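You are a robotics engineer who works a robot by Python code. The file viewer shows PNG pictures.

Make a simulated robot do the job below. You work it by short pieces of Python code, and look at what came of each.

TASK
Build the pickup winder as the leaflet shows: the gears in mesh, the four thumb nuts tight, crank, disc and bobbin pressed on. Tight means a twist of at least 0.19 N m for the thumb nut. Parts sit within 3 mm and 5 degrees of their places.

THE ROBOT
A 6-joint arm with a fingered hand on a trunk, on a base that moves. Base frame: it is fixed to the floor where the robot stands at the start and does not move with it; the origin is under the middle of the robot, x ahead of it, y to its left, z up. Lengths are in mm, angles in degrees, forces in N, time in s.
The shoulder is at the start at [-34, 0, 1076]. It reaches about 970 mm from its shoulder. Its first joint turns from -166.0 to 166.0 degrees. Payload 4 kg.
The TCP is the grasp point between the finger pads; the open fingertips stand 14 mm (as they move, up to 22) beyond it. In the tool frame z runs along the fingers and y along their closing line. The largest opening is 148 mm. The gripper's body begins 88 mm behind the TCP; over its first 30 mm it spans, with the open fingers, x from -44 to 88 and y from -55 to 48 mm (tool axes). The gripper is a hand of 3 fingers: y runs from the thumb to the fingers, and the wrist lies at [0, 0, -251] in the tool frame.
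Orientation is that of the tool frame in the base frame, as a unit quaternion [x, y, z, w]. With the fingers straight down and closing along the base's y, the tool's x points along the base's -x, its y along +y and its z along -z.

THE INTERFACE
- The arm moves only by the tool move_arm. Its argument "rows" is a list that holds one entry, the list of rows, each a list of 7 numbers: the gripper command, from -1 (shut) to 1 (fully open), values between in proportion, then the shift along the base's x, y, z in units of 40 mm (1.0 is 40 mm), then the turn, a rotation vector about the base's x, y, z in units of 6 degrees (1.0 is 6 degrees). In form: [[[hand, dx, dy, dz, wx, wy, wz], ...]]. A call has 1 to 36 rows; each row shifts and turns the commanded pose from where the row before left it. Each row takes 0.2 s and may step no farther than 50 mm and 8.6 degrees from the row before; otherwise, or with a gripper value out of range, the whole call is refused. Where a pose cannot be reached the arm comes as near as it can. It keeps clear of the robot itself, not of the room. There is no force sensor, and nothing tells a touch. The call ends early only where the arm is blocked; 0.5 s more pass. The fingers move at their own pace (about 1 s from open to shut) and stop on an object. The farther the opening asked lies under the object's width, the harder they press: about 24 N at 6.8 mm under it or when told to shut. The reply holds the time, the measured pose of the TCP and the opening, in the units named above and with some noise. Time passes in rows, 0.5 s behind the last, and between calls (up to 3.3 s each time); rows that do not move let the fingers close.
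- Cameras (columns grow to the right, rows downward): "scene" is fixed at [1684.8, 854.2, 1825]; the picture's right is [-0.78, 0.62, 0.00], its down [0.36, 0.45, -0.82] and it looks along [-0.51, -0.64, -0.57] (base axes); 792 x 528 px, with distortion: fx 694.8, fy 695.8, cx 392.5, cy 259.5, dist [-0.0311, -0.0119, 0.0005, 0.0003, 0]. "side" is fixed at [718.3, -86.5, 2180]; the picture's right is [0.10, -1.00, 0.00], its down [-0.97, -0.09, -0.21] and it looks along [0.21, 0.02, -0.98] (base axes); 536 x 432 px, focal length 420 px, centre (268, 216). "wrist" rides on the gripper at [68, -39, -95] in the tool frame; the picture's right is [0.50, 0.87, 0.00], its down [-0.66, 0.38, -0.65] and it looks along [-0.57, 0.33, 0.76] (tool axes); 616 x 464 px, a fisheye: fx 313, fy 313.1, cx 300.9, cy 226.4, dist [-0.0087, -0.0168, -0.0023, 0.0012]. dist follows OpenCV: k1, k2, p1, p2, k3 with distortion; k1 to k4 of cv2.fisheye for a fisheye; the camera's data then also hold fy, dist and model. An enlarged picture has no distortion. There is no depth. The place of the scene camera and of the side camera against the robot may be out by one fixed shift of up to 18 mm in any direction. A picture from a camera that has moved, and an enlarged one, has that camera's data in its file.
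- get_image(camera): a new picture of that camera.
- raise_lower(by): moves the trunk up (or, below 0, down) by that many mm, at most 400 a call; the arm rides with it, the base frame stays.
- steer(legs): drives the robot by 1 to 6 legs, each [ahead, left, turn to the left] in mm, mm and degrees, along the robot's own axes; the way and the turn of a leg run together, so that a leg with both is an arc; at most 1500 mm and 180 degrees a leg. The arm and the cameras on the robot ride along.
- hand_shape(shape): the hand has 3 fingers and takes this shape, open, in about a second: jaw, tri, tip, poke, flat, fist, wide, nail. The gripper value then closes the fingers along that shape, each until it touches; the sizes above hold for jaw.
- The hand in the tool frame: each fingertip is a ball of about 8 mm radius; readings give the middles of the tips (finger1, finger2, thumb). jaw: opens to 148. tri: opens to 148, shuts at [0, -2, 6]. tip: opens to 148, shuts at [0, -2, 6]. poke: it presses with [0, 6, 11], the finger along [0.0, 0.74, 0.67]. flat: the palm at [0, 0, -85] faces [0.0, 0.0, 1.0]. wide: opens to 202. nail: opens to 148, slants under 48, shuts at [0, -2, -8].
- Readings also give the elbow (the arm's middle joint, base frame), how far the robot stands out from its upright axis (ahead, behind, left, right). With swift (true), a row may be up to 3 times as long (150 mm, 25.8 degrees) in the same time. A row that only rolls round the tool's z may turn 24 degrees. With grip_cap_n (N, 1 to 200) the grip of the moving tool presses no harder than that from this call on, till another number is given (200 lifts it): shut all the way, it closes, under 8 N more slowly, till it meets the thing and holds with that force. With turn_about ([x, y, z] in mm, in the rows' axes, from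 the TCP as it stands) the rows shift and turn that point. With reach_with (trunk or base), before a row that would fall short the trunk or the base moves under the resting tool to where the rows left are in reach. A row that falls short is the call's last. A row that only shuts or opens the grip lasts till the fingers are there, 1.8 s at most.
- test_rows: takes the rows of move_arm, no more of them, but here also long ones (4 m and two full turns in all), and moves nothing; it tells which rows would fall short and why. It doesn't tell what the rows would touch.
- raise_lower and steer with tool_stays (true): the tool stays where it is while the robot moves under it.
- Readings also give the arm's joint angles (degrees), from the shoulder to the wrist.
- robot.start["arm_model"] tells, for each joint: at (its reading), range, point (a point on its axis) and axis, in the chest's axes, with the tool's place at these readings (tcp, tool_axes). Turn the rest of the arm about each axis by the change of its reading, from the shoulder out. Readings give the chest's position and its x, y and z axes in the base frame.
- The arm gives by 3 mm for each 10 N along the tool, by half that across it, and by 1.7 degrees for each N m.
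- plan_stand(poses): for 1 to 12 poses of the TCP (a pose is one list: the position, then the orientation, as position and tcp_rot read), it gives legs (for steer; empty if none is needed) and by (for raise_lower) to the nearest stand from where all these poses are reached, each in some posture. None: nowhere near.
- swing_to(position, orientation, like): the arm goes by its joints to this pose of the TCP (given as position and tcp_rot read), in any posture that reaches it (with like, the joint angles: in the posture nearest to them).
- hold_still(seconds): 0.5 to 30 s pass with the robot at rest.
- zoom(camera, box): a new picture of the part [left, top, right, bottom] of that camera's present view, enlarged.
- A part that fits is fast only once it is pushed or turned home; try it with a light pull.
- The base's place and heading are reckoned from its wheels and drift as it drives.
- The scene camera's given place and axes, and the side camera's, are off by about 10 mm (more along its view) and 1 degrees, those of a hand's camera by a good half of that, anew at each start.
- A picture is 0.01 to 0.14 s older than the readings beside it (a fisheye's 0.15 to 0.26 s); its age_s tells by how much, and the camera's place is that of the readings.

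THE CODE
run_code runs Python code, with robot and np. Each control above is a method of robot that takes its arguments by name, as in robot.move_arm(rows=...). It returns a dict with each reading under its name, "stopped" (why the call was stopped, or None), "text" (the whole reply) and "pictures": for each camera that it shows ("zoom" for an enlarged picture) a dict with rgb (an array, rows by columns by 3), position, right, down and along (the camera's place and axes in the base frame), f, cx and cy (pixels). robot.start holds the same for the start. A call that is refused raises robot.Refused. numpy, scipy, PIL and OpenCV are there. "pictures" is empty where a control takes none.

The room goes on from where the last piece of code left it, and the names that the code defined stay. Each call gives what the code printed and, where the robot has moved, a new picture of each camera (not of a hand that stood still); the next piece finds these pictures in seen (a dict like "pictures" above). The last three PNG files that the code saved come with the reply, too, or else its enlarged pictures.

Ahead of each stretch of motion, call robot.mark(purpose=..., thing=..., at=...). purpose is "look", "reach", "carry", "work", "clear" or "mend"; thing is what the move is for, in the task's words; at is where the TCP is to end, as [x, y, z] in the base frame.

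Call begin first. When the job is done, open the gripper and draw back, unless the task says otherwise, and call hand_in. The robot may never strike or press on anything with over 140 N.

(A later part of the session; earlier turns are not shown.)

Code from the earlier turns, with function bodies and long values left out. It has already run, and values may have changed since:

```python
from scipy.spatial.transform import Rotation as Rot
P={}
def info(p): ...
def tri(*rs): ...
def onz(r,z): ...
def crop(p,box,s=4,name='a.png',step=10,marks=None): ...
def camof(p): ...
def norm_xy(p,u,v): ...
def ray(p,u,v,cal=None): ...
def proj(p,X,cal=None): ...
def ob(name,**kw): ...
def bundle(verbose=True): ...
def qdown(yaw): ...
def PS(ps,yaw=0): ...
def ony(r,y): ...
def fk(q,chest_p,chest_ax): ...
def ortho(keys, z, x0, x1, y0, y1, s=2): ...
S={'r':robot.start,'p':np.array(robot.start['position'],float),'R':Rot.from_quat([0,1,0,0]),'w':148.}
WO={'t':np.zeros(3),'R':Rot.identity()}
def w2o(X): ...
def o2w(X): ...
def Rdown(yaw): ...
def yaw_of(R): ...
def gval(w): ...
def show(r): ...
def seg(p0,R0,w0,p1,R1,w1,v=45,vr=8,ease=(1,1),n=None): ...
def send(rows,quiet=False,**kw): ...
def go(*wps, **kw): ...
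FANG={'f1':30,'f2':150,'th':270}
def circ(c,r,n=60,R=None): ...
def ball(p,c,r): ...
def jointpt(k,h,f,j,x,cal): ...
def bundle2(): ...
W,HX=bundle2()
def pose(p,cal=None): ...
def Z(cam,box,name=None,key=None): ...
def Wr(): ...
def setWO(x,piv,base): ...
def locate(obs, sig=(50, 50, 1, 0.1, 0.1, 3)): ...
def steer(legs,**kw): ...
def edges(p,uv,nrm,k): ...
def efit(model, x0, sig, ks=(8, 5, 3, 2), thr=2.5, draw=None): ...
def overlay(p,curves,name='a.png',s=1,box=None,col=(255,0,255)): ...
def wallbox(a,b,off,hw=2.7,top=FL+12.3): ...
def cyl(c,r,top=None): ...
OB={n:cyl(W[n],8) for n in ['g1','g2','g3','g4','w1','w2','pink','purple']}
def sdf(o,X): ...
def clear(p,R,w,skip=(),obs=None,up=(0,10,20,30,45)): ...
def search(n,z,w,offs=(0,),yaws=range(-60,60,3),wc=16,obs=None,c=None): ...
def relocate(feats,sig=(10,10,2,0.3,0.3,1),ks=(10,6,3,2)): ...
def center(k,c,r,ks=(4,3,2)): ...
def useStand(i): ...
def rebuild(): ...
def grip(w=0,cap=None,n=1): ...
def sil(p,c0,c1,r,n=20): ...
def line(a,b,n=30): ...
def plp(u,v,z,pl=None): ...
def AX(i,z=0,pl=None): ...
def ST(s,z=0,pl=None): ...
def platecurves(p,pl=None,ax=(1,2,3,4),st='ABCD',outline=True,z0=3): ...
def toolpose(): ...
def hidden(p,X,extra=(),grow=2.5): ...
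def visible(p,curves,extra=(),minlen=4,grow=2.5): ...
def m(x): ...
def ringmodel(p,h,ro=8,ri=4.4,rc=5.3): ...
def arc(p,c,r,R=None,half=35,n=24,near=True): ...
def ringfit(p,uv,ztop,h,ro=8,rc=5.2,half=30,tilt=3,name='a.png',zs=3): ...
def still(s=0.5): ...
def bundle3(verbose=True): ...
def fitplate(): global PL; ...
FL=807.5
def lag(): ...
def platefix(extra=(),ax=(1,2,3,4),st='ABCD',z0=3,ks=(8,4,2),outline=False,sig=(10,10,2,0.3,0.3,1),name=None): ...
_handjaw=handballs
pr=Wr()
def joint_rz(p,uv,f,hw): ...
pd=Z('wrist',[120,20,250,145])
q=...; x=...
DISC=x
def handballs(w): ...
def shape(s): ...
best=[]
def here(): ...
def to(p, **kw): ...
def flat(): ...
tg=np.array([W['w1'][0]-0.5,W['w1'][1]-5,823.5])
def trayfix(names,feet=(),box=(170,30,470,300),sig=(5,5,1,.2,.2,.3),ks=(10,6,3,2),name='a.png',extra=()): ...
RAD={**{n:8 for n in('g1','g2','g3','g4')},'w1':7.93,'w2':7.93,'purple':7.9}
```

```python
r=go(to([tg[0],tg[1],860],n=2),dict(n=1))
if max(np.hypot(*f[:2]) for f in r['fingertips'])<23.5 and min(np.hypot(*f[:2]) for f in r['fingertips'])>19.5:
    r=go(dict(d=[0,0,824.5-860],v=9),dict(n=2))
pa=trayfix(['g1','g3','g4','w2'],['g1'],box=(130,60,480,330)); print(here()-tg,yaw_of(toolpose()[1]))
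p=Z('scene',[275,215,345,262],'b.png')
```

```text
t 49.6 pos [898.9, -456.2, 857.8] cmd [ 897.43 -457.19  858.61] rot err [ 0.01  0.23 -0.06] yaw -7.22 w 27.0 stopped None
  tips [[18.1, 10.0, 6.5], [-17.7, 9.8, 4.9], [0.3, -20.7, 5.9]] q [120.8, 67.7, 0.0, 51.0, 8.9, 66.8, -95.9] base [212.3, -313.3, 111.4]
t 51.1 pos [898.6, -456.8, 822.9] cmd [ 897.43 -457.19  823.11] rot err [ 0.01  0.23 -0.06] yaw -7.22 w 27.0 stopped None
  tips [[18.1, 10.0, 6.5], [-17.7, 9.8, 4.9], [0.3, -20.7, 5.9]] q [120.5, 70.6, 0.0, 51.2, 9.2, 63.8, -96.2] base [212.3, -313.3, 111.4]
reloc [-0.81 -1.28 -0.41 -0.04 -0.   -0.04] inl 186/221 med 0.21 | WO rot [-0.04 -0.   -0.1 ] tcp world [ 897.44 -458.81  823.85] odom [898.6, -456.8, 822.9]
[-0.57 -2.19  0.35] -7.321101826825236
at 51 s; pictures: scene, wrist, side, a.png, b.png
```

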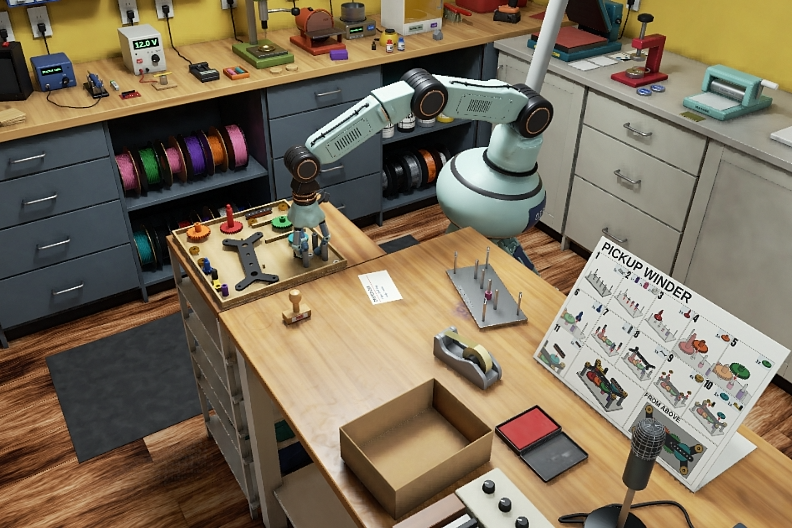

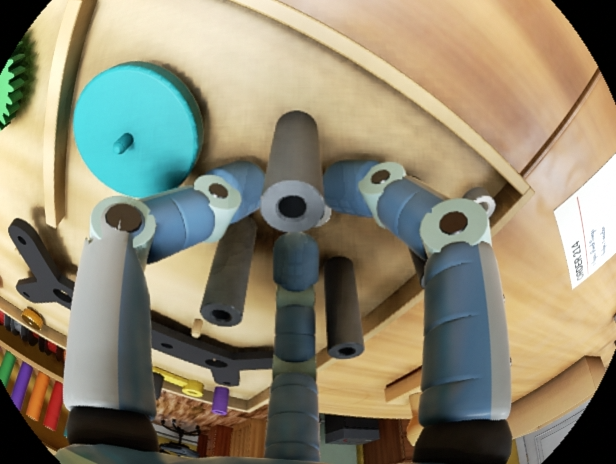

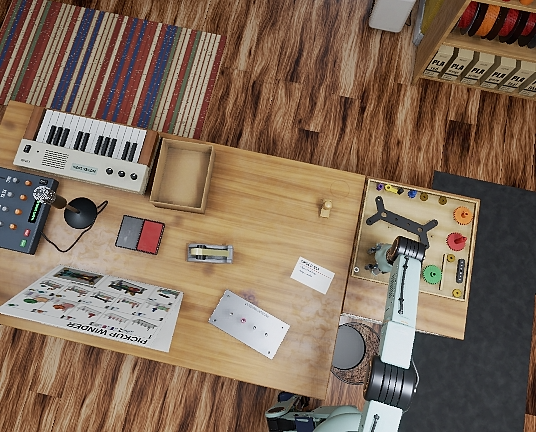

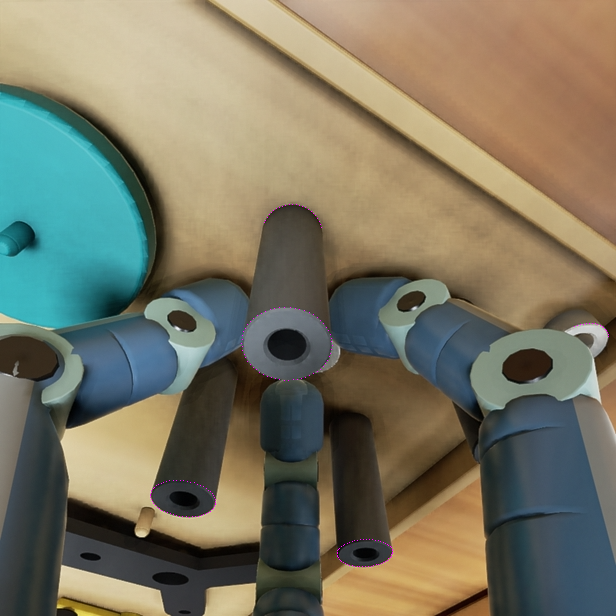

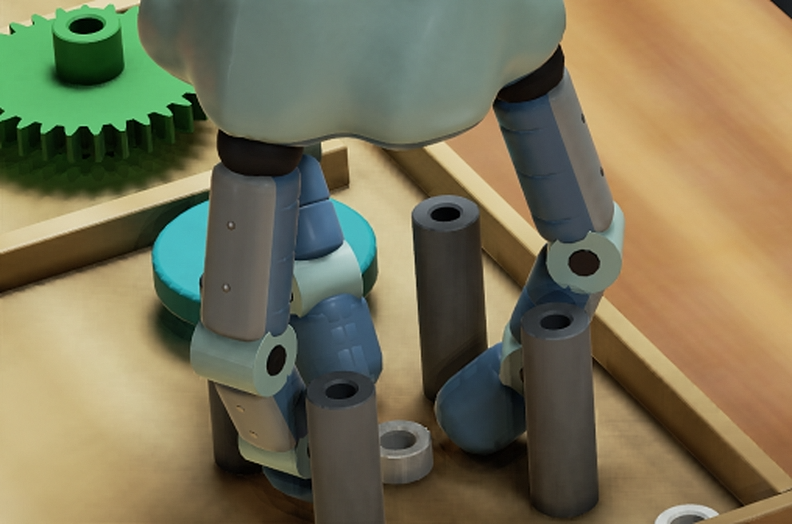

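```python
r=go(dict(d=[0.5,2.4,-1.8],n=1),dict(n=1))
r=grip(0,5)
r=go(dict(n=1))
pa=trayfix(['g1','g3','g4','w2'],['g1'],box=(130,60,480,330),name=None); print(here()-tg)
p=Z('scene',[285,230,335,263],'b.png')
```

```text
t 51.6 pos [899.8, -453.3, 822.1] cmd [ 897.93 -454.79  821.31] rot err [-0.1   0.24 -0.06] yaw -7.22 w 27.0 stopped None
  tips [[18.1, 10.0, 6.5], [-17.7, 9.8, 4.9], [0.3, -20.7, 5.9]] q [120.2, 70.8, 0.0, 50.9, 9.2, 63.8, -95.9] base [212.3, -313.3, 111.4]
t 53.0 pos [899.6, -453.6, 822.4] cmd [ 897.93 -454.79  821.31] rot err [ 0.01  0.23 -0.06] yaw -7.22 w 13.2 stopped None
  tips [[10.5, 5.6, 4.3], [-14.4, 6.9, 5.2], [0.0, -10.7, 4.2]] q [120.2, 70.8, 0.0, 50.9, 9.2, 63.8, -95.9] base [212.3, -313.3, 111.4]
t 53.3 pos [899.6, -453.7, 822.5] cmd [ 897.93 -454.79  821.31] rot err [ 0.01  0.23 -0.06] yaw -7.22 w 12.8 stopped None
  tips [[10.5, 5.6, 4.3], [-14.4, 6.9, 5.2], [0.4, -10.5, 5.5]] q [120.2, 70.8, 0.0, 50.9, 9.2, 63.8, -95.9] base [212.3, -313.3, 111.4]
reloc [-0.05 -0.06 -0.7   0.1  -0.04  0.04] inl 182/221 med 0.21 | WO rot [ 0.1  -0.04 -0.06] tcp world [ 898.4  -455.77  822.76] odom [899.6, -453.7, 822.5]
[ 0.39  0.86 -0.74]
at 53 s; pictures: scene, wrist, side, b.png
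```

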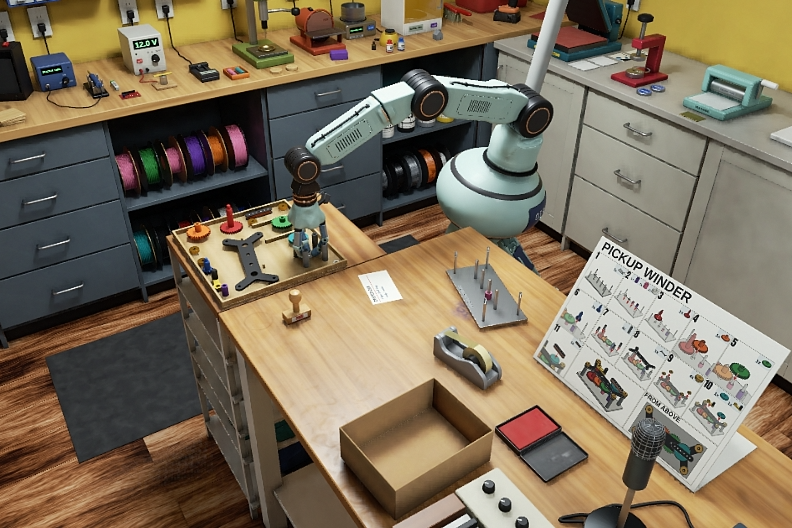

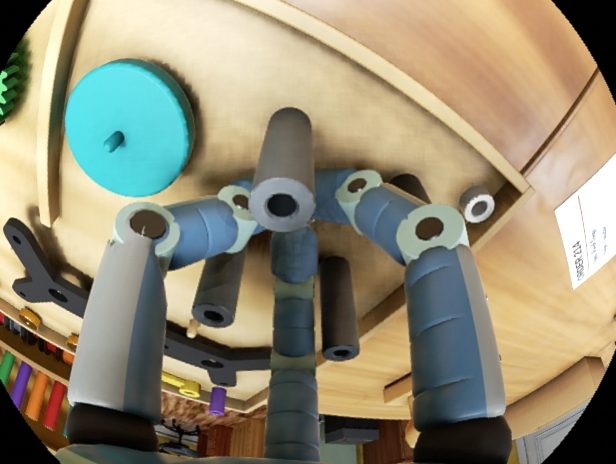

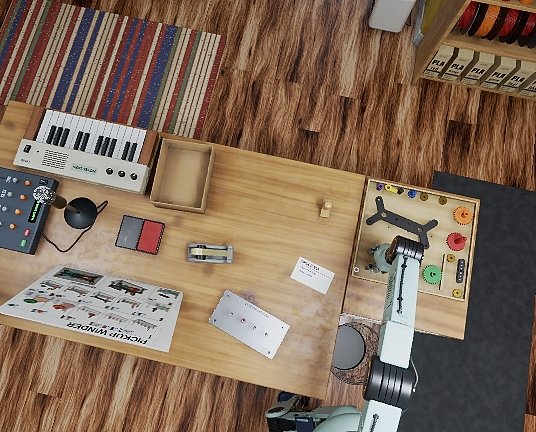

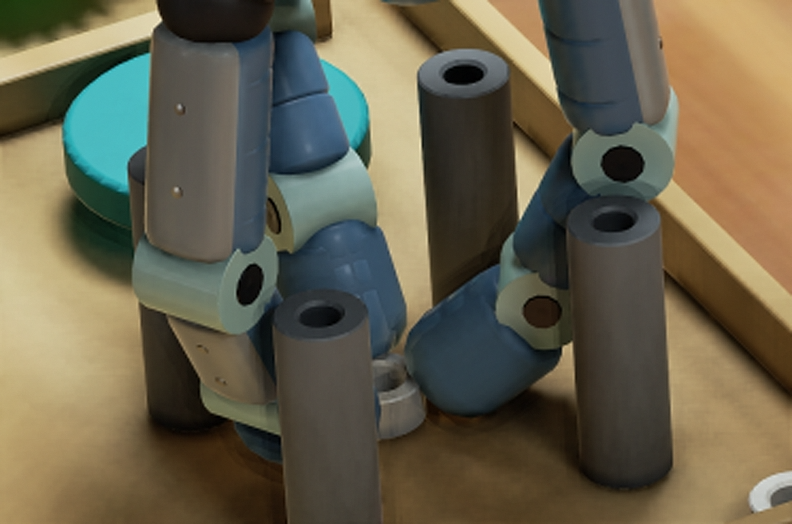

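```python
robot.mark(purpose='carry',thing='white washer',at=[633,-109,828])
r=go(dict(d=[0,0,16],v=8),dict(d=[0,0,42],v=14),dict(n=1))
p=Z('wrist',[235,130,355,250],'a.png')
p=Z('scene',[285,210,360,260],'b.png')
```

```text
t 55.2 pos [899.5, -453.3, 878.7] cmd [ 897.93 -454.79  879.31] rot err [ 0.01  0.23 -0.06] yaw -7.22 w 0.0 stopped None
  tips [[5.4, 4.3, 5.9], [-7.3, 4.9, 6.4], [0.6, -8.0, 5.4]] q [120.9, 66.0, 0.0, 50.8, 8.8, 68.6, -95.7] base [212.3, -313.3, 111.4]
at 55 s; pictures: scene, wrist, side, a.png, b.png
```

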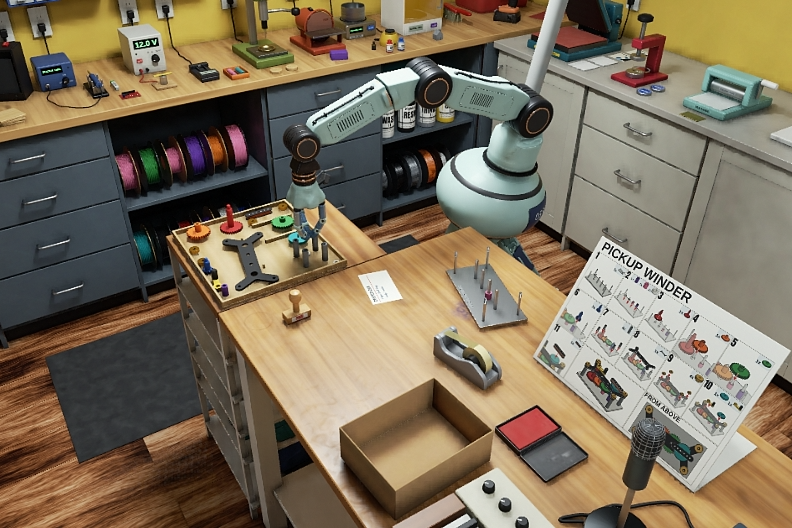

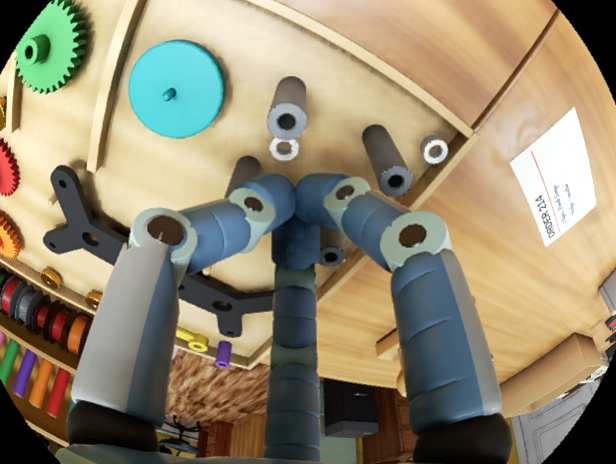

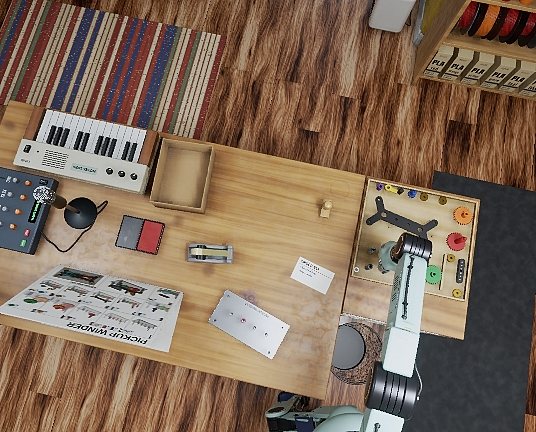

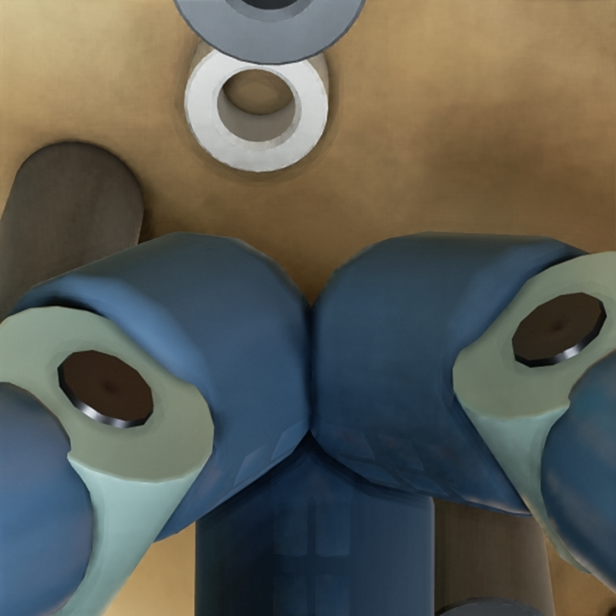

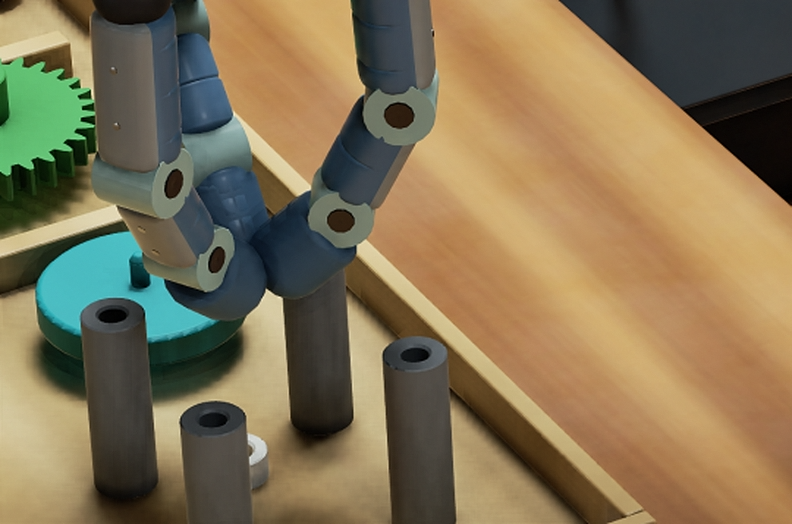

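```python
pa=trayfix(['g1','g2','g4','w2'],['g1','g2'],box=(170,30,470,300),name=None)
pz=Z('wrist',[250,115,320,185])
uv,x,q=center(pz,onz(ray(Wr(),284,150),W['w1'][2]),7.93,ks=(12,6,3)); print(x,q,W['w1']); W['w1']=np.array([x[0],x[1],W['w1'][2]]); OB['w1']=cyl(W['w1'],8)
for n in('g2','g4','g1'): print(n,center(pa,W[n],8)[1][:2]-W[n][:2])
def segbox(a,b,hw,top): return wallbox(a,b,0,hw,top)
def addbridge():
    OB['br']=segbox(W['b1'],W['b4'],17,826)
    for e,c in(('bA','b1'),('bB','b1'),('bC','b4'),('bD','b4')): OB[e+'arm']=segbox(W[c],W[e],12,W[e][2]+1); OB[e+'end']=cyl(W[e]+[0,0,1],12)
addbridge(); OB['peg1']=cyl(W['peg1'],3); OB['peg3']=cyl(W['peg3'],3)
_sh=S['r']['shape']; S['r']['shape']='nail'; B26=handballs(26);B14=handballs(14); S['r']['shape']=_sh
BB=np.vstack([B26,B14]); ups=np.array([0,10,20,30,45.])
def clearB(p,R,B,skip=(),ups=ups):
    X=np.asarray(p)+R.apply(B[:,:3]); X=X[None]+np.array([[0,0,u] for u in ups])[:,None,:]
    d={k:(sdf(o,X)-B[:,3]).min() for k,o in OB.items() if k not in skip and np.linalg.norm(o[1]-p[:2])<(100+(o[3] if o[0]=='box' else o[2]))}; k=min(d,key=d.get); return round(float(d[k]),1),k
Rs={y:Rdown(y) for y in range(-180,180,6)}
out=[]
for X in range(865,985,6):
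    for Y in range(-470,-385,6):
        p=np.array([X,Y,810.])
        if min(sdf(OB[g],np.array([X,Y,810.])) for g in('g1','g2','g3','g4','wL'))<13: continue
        c=max((clearB(p,R,BB,skip=('w1','w2')),y) for y,R in Rs.items()); out.append((c[0][0],X,Y,c[1],c[0][1]))
for Y in range(-386,-471,-6): print(Y,' '.join('%4.0f'%next((o[0] for o in out if o[1]==X and o[2]==Y),np.nan) for X in range(865,985,6)))
print('    ',' '.join('%4d'%X for X in range(865,985,6)))
print([o for o in out if o[0]>1 and o[1]<962])
```

```text
reloc [ 0.47  0.55  0.21  0.02 -0.13 -0.01] inl 207/226 med 0.17 | WO rot [ 0.02 -0.13 -0.07] tcp world [ 898.77 -454.82  879.17] odom [899.5, -453.3, 878.7]
[ 900.85 -461.97    7.97] inl 45/60 med 0.20 [ 898.51 -451.63  814.34]
g2 [0.01 0.02]
g4 [0.08 0.39]
g1 [-0.05 -0.  ]
-386  -11  -10  nan  nan  nan  nan  nan  nan  nan  nan  nan  nan  nan  nan  nan  nan  nan  nan  nan  nan
-392  -10   -9  -11  -10   -9   -9   -9  -10  -10  -10  -10  nan  nan  nan  nan  nan  nan  nan  nan  nan
-398  nan  nan  nan  nan   -7   -5   -5   -6   -7   -7   -9  -11  -10   -9   -9   -9  -10  -10  -10  nan
-404  nan  nan  nan  nan  nan   -0   -1   -1   -2   -4  nan  nan  nan   -7   -5   -6   -6   -7   -7   -8
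-410  nan  nan  nan  nan  nan  nan    1    2    1  nan  nan  nan  nan  nan   -1   -1   -1   -2   -2   -3
-416  nan  nan  nan  nan  nan  nan   -3   -3  nan  nan  nan  nan  nan  nan  nan    1    4    3    3    0
-422  nan  nan  nan  nan  nan  nan   -2   -3  nan  nan  nan  nan  nan  nan  nan   -2    2    4    3    1
-428  nan  nan  nan  nan  nan    1    3    2  nan  nan  nan  nan  nan  nan  nan   -1    0    3   -0   -1
-434   -2  nan  nan  nan   -2    1    4    2   -2  nan  nan  nan  nan  nan    1    3    2    4    3    1
-440   -2   -4   -5   -3    2   -3   -2   -2    0    0  nan  nan  nan    1    4    6    7    7    7    6
-446   -1   -4   -5   -2    2   -3   -7   -1    4    2   -3   -2    1    4    7    8    8    9    9    7
-452  nan  nan  nan   -2    0   -3   -2   -2    3    2   -4   -2    3    8    9    9    8    8    8    8
-458  nan  nan  nan  nan   -4   -4   -3   -1   -0  nan  nan  nan    2    4    7    8    8    9    9    7
-464  nan  nan  nan  nan  nan   -8   -5   -2  nan  nan  nan  nan  nan    2    5    7    8    7   10    7
-470  nan  nan  nan  nan  nan   -8   -8  nan  nan  nan  nan  nan  nan  nan    4    5    6    6    9    6
      865  871  877  883  889  895  901  907  913  919  925  931  937  943  949  955  961  967  973  979
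[(2.1, 889, -446, 144, 'wN'), (1.7, 889, -440, 138, 'wN'), (1.4, 895, -428, 60, 'g2'), (3.7, 901, -434, 54, 'g1'), (2.7, 901, -428, 54, 'wL'), (1.2, 901, -410, 108, 'g1'), (2.4, 907, -434, 48, 'g4'), (2.2, 907, -428, -72, 'g4'), (2.5, 907, -410, -6, 'g4'), (2.7, 913, -452, 78, 'g1'), (3.6, 913, -446, 84, 'g1'), (2.0, 919, -452, 78, 'g4'), (2.0, 919, -446, 84, 'g4'), (1.7, 937, -458, 144, 'g3'), (3.4, 937, -452, 144, 'g3'), (1.8, 943, -464, 126, 'g3'), (4.2, 943, -458, 138, 'g3'), (8.4, 943, -452, 144, 'g3'), (4.5, 943, -446, 30, 'g4'), (1.2, 943, -440, 36, 'g4'), (3.6, 949, -470, 108, 'g3'), (5.3, 949, -464, 120, 'g3'), (7.3, 949, -458, -108, 'g3'), (9.0, 949, -452, 144, 'g3'), (7.3, 949, -446, 156, 'g4'), (3.7, 949, -440, 48, 'g4'), (5.3, 955, -470, 114, 'g3'), (7.0, 955, -464, 120, 'g4'), (8.2, 955, -458, 132, 'g4'), (8.8, 955, -452, 144, 'g4'), (8.0, 955, -446, 156, 'g4'), (6.2, 955, -440, 48, 'g4'), (2.8, 955, -434, 60, 'wL'), (1.1, 955, -416, 114, 'g4'), (6.0, 961, -470, 120, 'g3'), (8.4, 961, -464, 126, 'g3'), (7.8, 961, -458, 138, 'g3'), (8.2, 961, -452, 144, 'g4'), (8.5, 961, -446, 36, 'g4'), (6.7, 961, -440, 48, 'g3'), (2.1, 961, -434, 48, 'wL'), (2.2, 961, -422, 108, 'g4'), (3.9, 961, -416, -6, 'wL')]
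at 55 s; pictures: 157_zoom.png, 158_zoom.png
```

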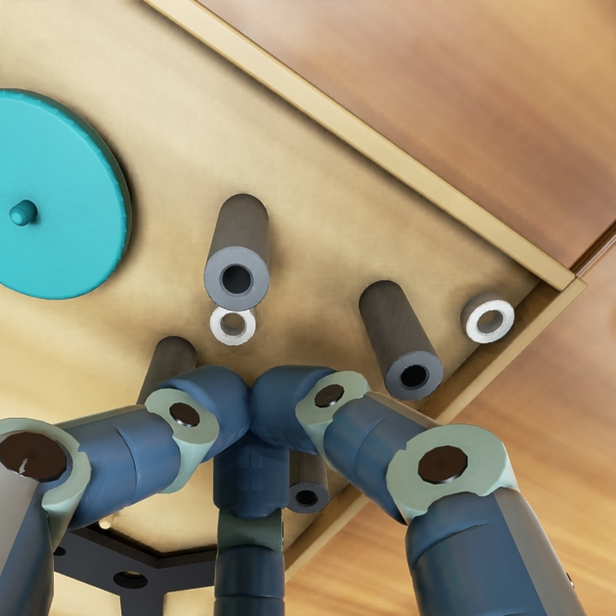

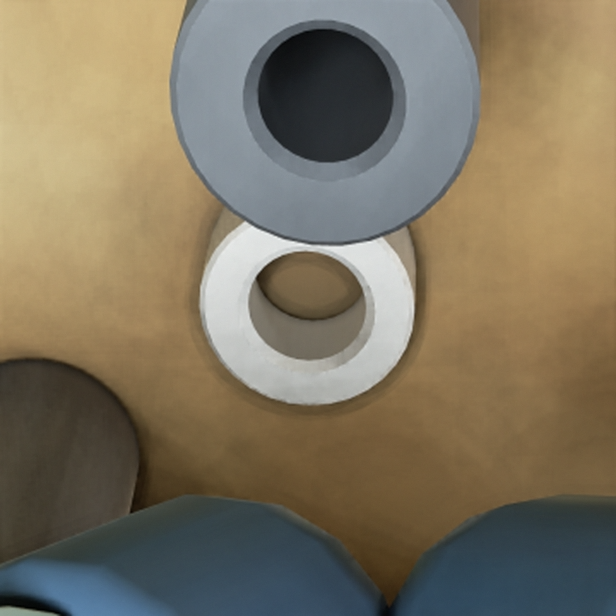

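```python
robot.mark(purpose='mend',thing='white washer',at=[909,-351,827])
yw=-6; th=Rdown(yw).apply([0,-81.8,0])
c0=W['w1']-th
r=go(to([c0[0],c0[1],892],yaw=yw),quiet=True)
shape('nail')
r=go(to([c0[0],c0[1],838],v=18),dict(n=2))
pa=trayfix(['g1','g2','g4','w2'],['g1','g2','g4'],box=(40,20,330,290)); t,R=toolpose()
print('thumb',t+R.apply(r['fingertips'][2]),W['w1'])
p=Z('scene',[285,225,350,268],None)
overlay(p,[ball(p,t+R.apply([0,-81.8,5.7]),10)],'b.png')
```

```text
t 57.1 pos [909.0, -378.4, 891.7] cmd [ 908.48 -380.58  892.15] rot err [ 0.01  0.23 -0.26] yaw -6.19 w 139.0 stopped None
  tips [[68.2, 38.4, 6.5], [-64.5, 36.5, 9.4], [-0.1, -80.5, 7.0]] q [114.8, 65.1, 0.0, 48.9, 9.2, 70.7, -90.4] base [212.3, -313.3, 111.4]
t 58.5 pos [911.2, -380.7, 836.4] cmd [ 909.52 -381.28  837.98] rot err [ 0.01  0.23 -0.26] yaw -6.19 w 147.4 stopped None
  tips [[71.1, 41.2, 6.0], [-71.2, 40.8, 5.5], [-0.6, -81.7, 6.0]] q [114.2, 69.5, 0.0, 49.0, 9.6, 66.1, -90.7] base [212.3, -313.3, 111.4]
reloc [-0.54  0.56  0.36 -0.07 -0.18  0.  ] inl 240/262 med 0.15 | WO rot [-0.07 -0.18 -0.06] tcp world [ 910.01 -381.67  837.23] odom [911.2, -380.7, 836.4]
thumb [ 901.69 -462.95  831.25] [ 900.85 -461.97  814.34]
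at 59 s; pictures: scene, wrist, side, a.png, b.png
```

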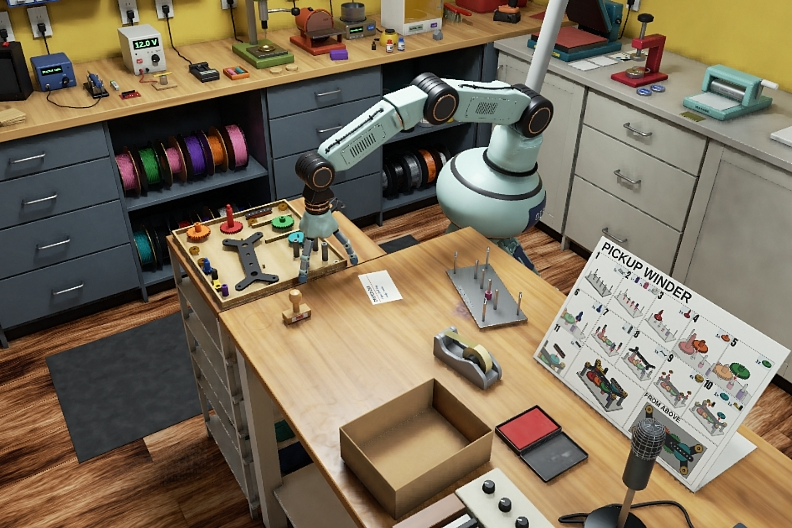

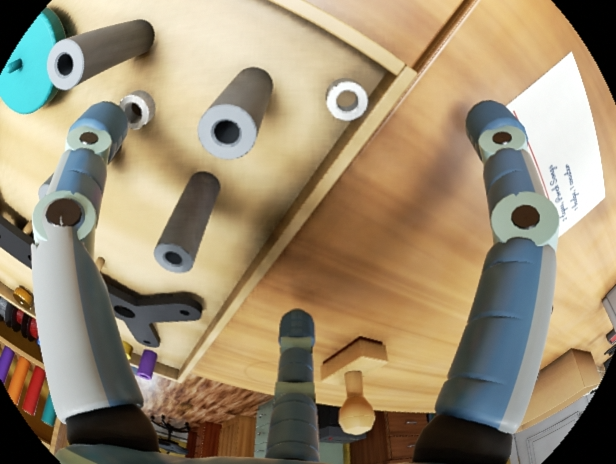

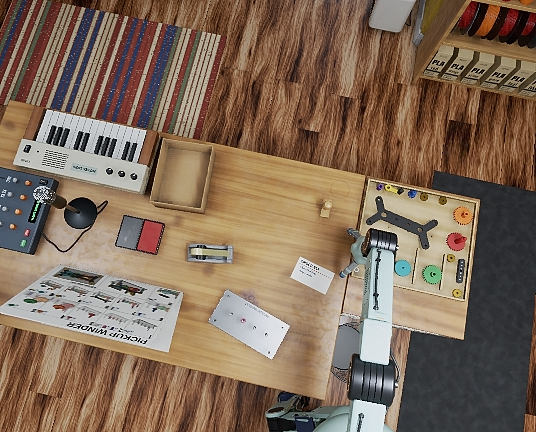

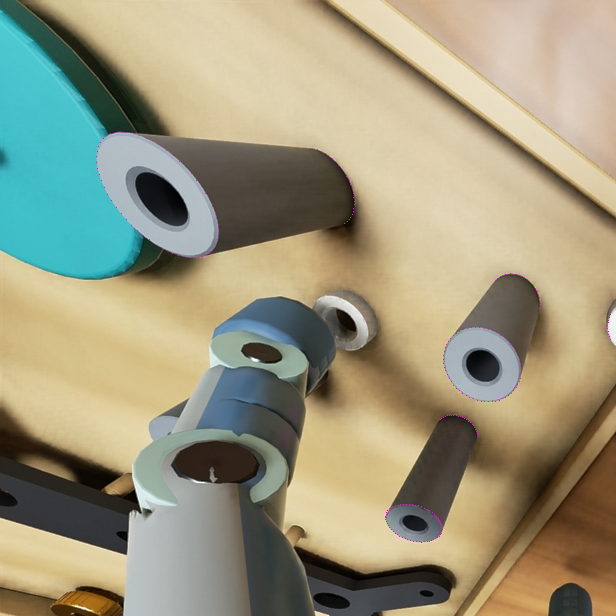

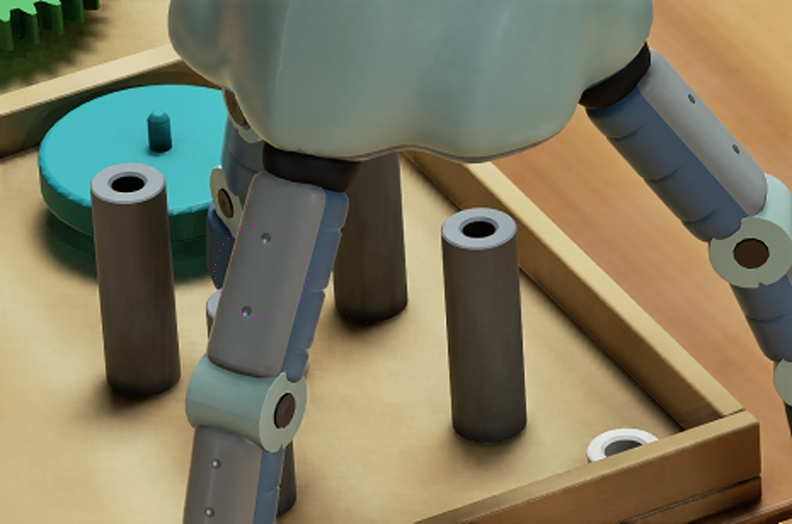

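```python
r=go(dict(d=[-0.6,2.0,-6],n=1),dict(d=[0,0,826.6-(837.2-6)],v=3),dict(n=1))
p=Z('wrist',[60,50,200,190],'a.png')
r=go(dict(d=[1.2,29,0],v=6),dict(n=1),dict(d=[0,0,14],v=10),dict(n=1))
pa=trayfix(['g1','g2','g4','w2'],['g1','g2','g4'],box=(40,20,330,290),name='b.png')
```

```text
t 59.4 pos [910.3, -378.3, 826.8] cmd [ 908.92 -379.28  827.38] rot err [ 0.01  0.23 -0.26] yaw -6.19 w 147.4 stopped None
  tips [[71.1, 41.2, 6.0], [-71.2, 40.8, 5.5], [-0.6, -81.7, 6.0]] q [114.0, 70.1, 0.0, 49.5, 9.7, 65.0, -90.6] base [212.3, -313.3, 111.4]
t 61.5 pos [910.7, -349.6, 840.3] cmd [ 910.09 -350.27  841.38] rot err [ 0.01  0.23 -0.26] yaw -6.19 w 147.4 stopped None
  tips [[71.1, 41.2, 6.0], [-71.2, 40.8, 5.5], [-0.6, -81.7, 6.0]] q [111.8, 68.5, 0.0, 49.6, 9.7, 66.1, -88.3] base [212.3, -313.3, 111.4]
reloc [-0.13 -0.4  -4.94  0.42  0.56 -0.02] inl 127/233 med 0.24 | WO rot [ 0.42  0.56 -0.08] tcp world [ 909.42 -350.97  836.19] odom [910.7, -349.6, 840.3]
at 62 s; pictures: scene, wrist, side, a.png, b.png
```

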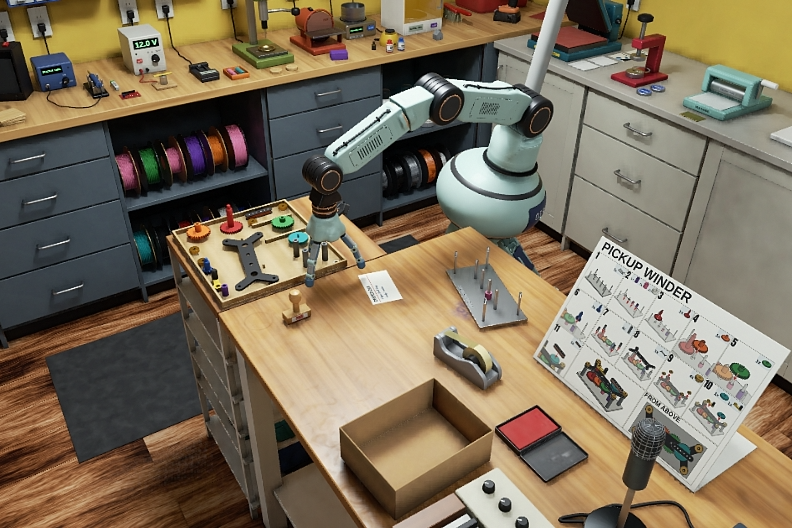

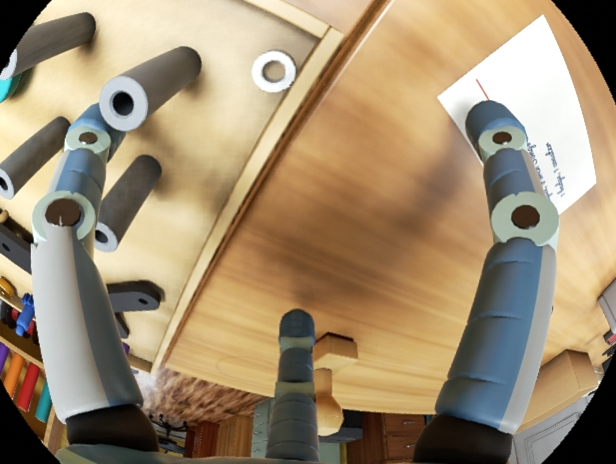

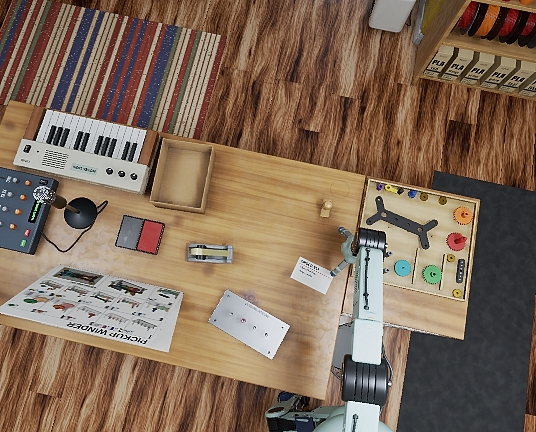

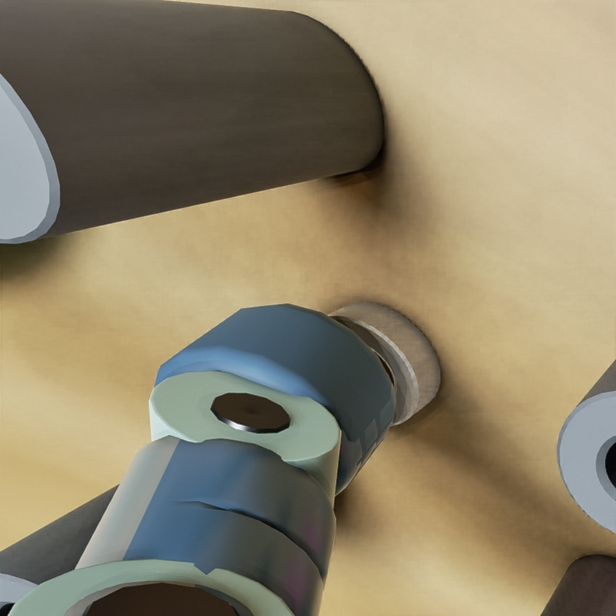

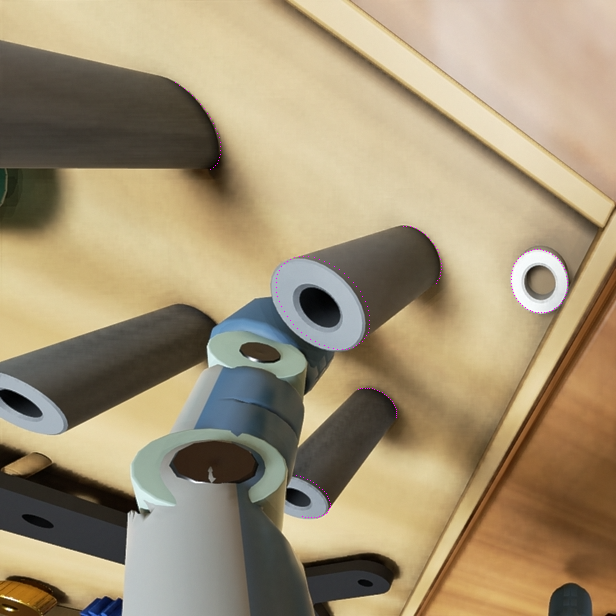

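```python
useStand(1); WO['t']+=np.array([-0.5,-0.5,0.8])
robot.mark(purpose='reach',thing='white washer',at=[902,-433,810])
c=here()
r=go(dict(p=[c[0],c[1],888],v=30),dict(p=[902,-433,880],yaw=54,w=26),dict(n=2),dict(p=[902,-433,860],v=14),dict(n=2))
pa=trayfix(['g1','g2','g3','g4'],['g1','g2','g3','g4'],box=(150,30,450,300),name='a.png',ks=(14,8,4,2))
```

```text
t 65.2 pos [904.3, -431.3, 859.2] cmd [ 902.93 -431.56  859.2 ] rot err [ 0.   -0.26 -0.09] yaw 54.16 w 25.8 stopped None
  tips [[18.2, 10.8, -8.3], [-18.3, 10.2, -7.5], [0.5, -21.0, -7.0]] q [118.7, 67.3, 0.0, 51.2, 9.1, 66.3, -155.1] base [212.3, -313.3, 111.4]
reloc [-0.79  0.88 -1.44  0.11 -0.08  0.19] inl 247/257 med 0.19 | WO rot [ 0.11 -0.08 -0.06] tcp world [ 902.58 -431.86  858.56] odom [904.3, -431.3, 859.2]
at 65 s; pictures: scene, wrist, side, a.png
```

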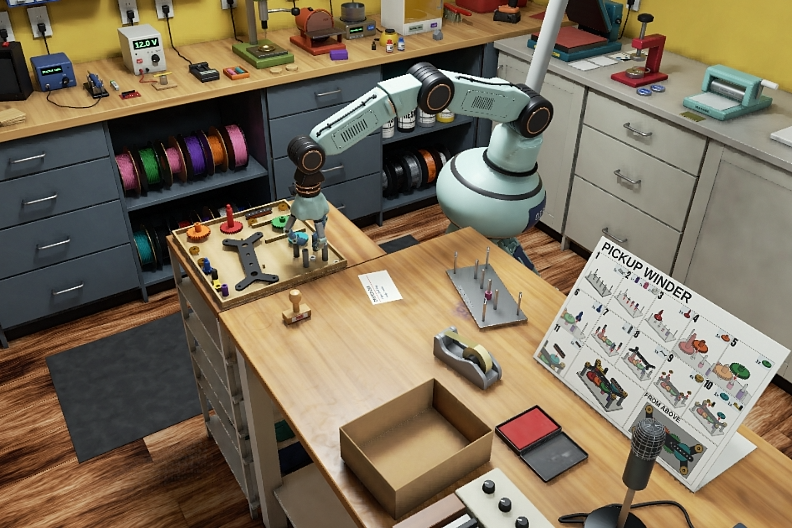

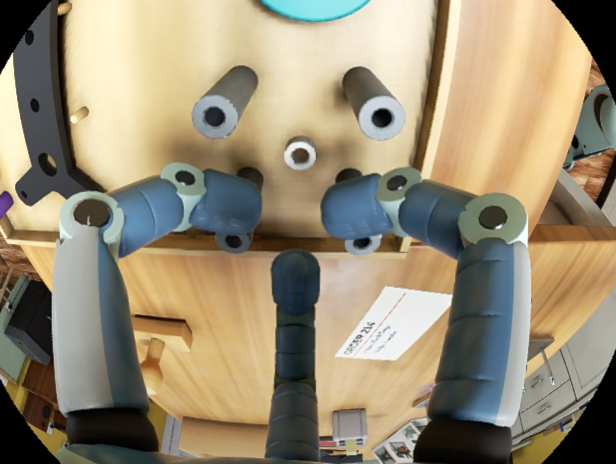

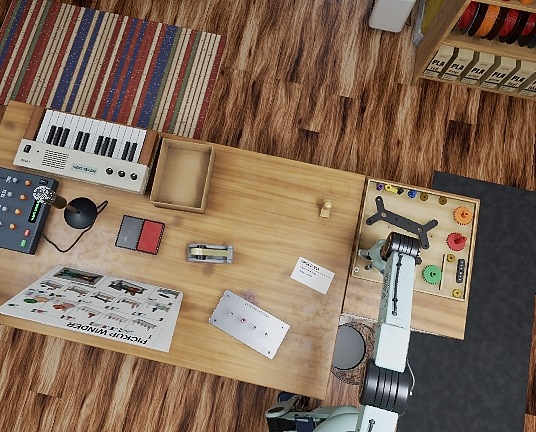

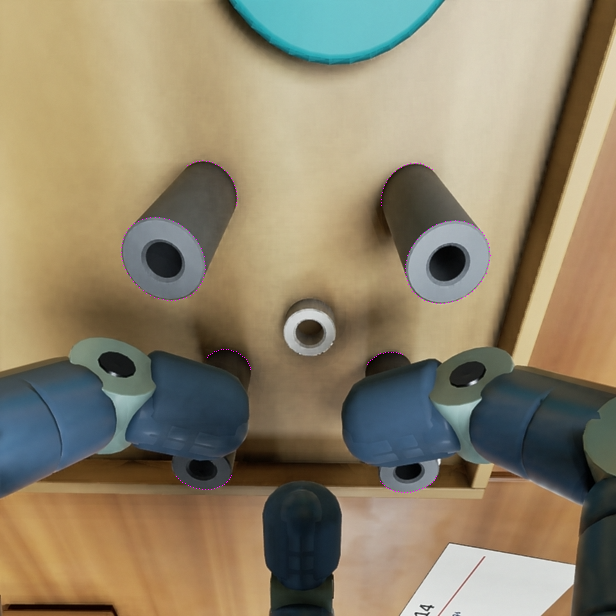

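```python
def find(p,uv,z,r,ks=(8,4,2)):
    _,x,q=center(p,onz(ray(p,*uv),z),r,ks); print('found',x,q); return np.array([x[0],x[1],z])
W['w1']=find(pa,(310,331),814.4,7.93); OB['w1']=cyl(W['w1'],8)
best=sorted([(clearB(np.array([W['w1'][0]+dx,W['w1'][1]+dy,810]),Rdown(y),BB,skip=['w1']),y,dx,dy) for y in range(46,62,2) for dx in(-1,0,1) for dy in(-1,0,1)],reverse=True)
print(best[:4],[b for b in best if b[2:]==(0,0)][:2])
_,y,dx,dy=[b for b in best if b[2:]==(0,0)][0]
tg=np.array([W['w1'][0],W['w1'][1],810])
r=go(to([tg[0],tg[1],852],yaw=y,n=1),to([tg[0],tg[1],814],v=10),dict(n=2))
pa=trayfix(['g1','g2','g3','g4'],['g1','g2','g3','g4'],box=(130,60,480,330),name='a.png'); print(here()-tg)
p=Z('scene',[285,230,335,263],'b.png')
```

```text
found [ 900.68 -436.97    7.94] inl 59/60 med 0.13
[((2.0, 'g1'), 54, 0, 1), ((1.6, 'g3'), 54, -1, 1), ((1.6, 'g1'), 54, 1, 1), ((1.3, 'g3'), 52, 1, 1)] [((1.1, 'g1'), 54, 0, 0), ((-0.1, 'g3'), 52, 0, 0)]
t 66.7 pos [902.6, -436.5, 813.8] cmd [ 901.02 -436.68  814.64] rot err [ 0.   -0.26  0.1 ] yaw 54.16 w 25.8 stopped None
  tips [[18.2, 10.8, -8.3], [-18.3, 10.2, -7.5], [0.5, -21.0, -7.0]] q [118.5, 70.8, 0.0, 51.7, 9.4, 62.3, -155.7] base [212.3, -313.3, 111.4]
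reloc [-0.28 -1.71  1.06  0.09 -0.04  0.04] inl 238/288 med 0.19 | WO rot [ 0.09 -0.04 -0.02] tcp world [ 900.59 -438.77  814.22] odom [902.6, -436.5, 813.8]
[-0.08 -1.8   4.22]
at 67 s; pictures: scene, wrist, side, a.png, b.png
```

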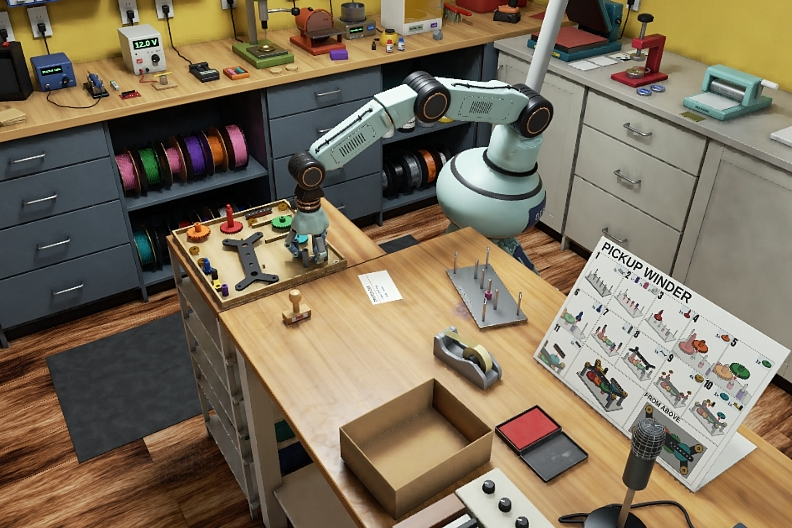

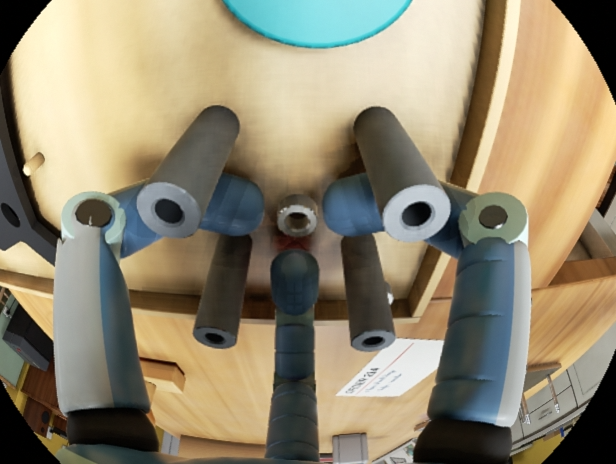

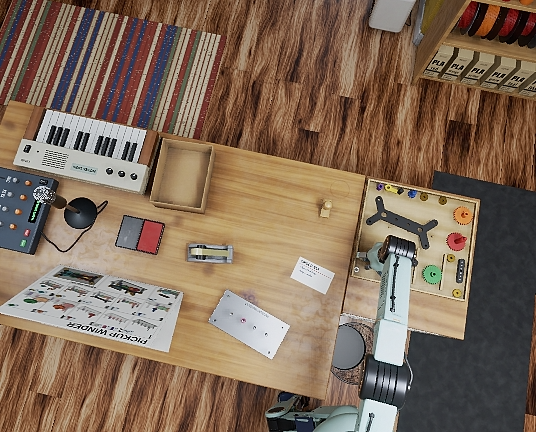

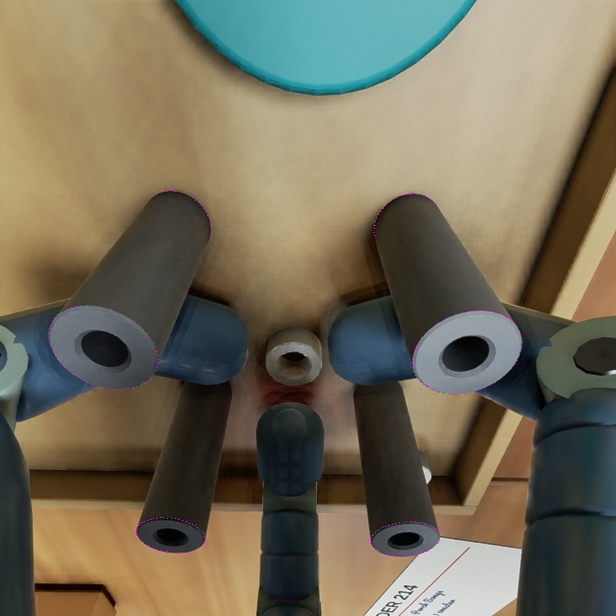

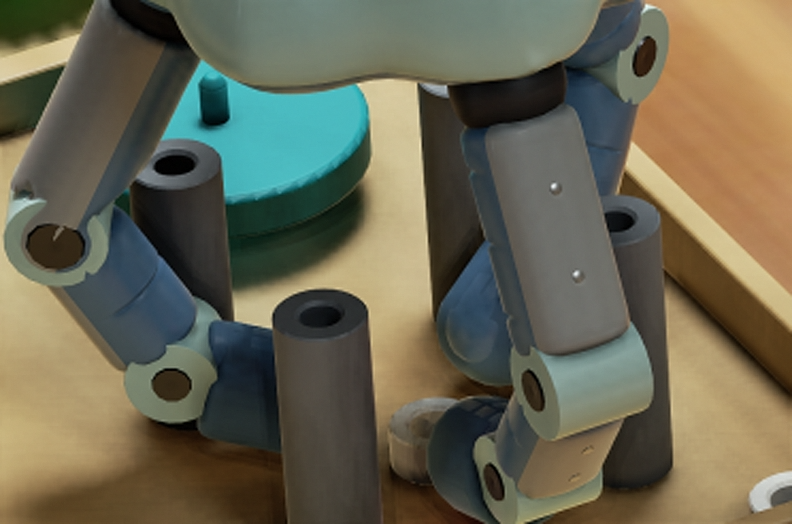

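```python
r=go(dict(d=[0,1.6,-4.9],v=3),dict(n=1))
r=grip(0,5)
r=go(dict(n=1))
pa=trayfix(['g1','g2','g3','g4'],['g1','g2','g3','g4'],box=(130,60,480,330),name=None); print(here()-tg)
p=Z('wrist',[235,150,355,270],'a.png')
robot.mark(purpose='carry',thing='white washer',at=[633,-109,815])
r=go(dict(d=[0,0,16],v=8),dict(n=2))
p=Z('wrist',[235,150,355,270],'b.png')
p=Z('scene',[285,225,335,258],'c.png')
```

```text
t 67.6 pos [901.7, -433.8, 808.4] cmd [ 901.02 -435.08  809.74] rot err [-0.15 -0.21  0.1 ] yaw 54.16 w 25.8 stopped None
  tips [[18.2, 10.8, -8.3], [-18.3, 10.2, -7.5], [0.5, -21.0, -7.0]] q [118.4, 71.2, 0.0, 51.8, 9.4, 61.8, -155.6] base [212.3, -313.3, 111.4]
t 68.8 pos [903.0, -433.8, 808.5] cmd [ 901.02 -435.08  809.74] rot err [ 0.   -0.26  0.1 ] yaw 54.16 w 11.9 stopped None
  tips [[11.0, 5.5, -7.7], [-10.0, 6.2, -8.4], [0.4, -14.8, -7.3]] q [118.4, 71.1, 0.0, 51.9, 9.4, 61.8, -155.6] base [212.3, -313.3, 111.4]
t 69.1 pos [903.0, -433.8, 808.5] cmd [ 901.02 -435.08  809.74] rot err [ 0.   -0.26  0.1 ] yaw 54.16 w 11.9 stopped None
  tips [[11.4, 6.8, -8.5], [-9.1, 6.1, -8.6], [0.4, -14.8, -7.3]] q [118.4, 71.1, 0.0, 51.9, 9.4, 61.8, -155.6] base [212.3, -313.3, 111.4]
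reloc [ 1.    0.88 -0.7   0.04 -0.03 -0.15] inl 241/288 med 0.22 | WO rot [ 0.04 -0.03 -0.17] tcp world [ 902.   -435.19  808.23] odom [903.0, -433.8, 808.5]
[ 1.32  1.78 -1.77]
t 70.2 pos [903.4, -434.6, 824.5] cmd [ 901.02 -435.08  825.74] rot err [-0.15 -0.21  0.1 ] yaw 54.16 w 11.0 stopped None
  tips [[11.2, 5.7, -8.2], [-10.1, 6.3, -8.4], [0.4, -14.8, -7.3]] q [118.6, 69.8, 0.0, 52.0, 9.3, 63.0, -155.6] base [212.3, -313.3, 111.4]
at 70 s; pictures: scene, wrist, side, a.png, b.png, c.png
```

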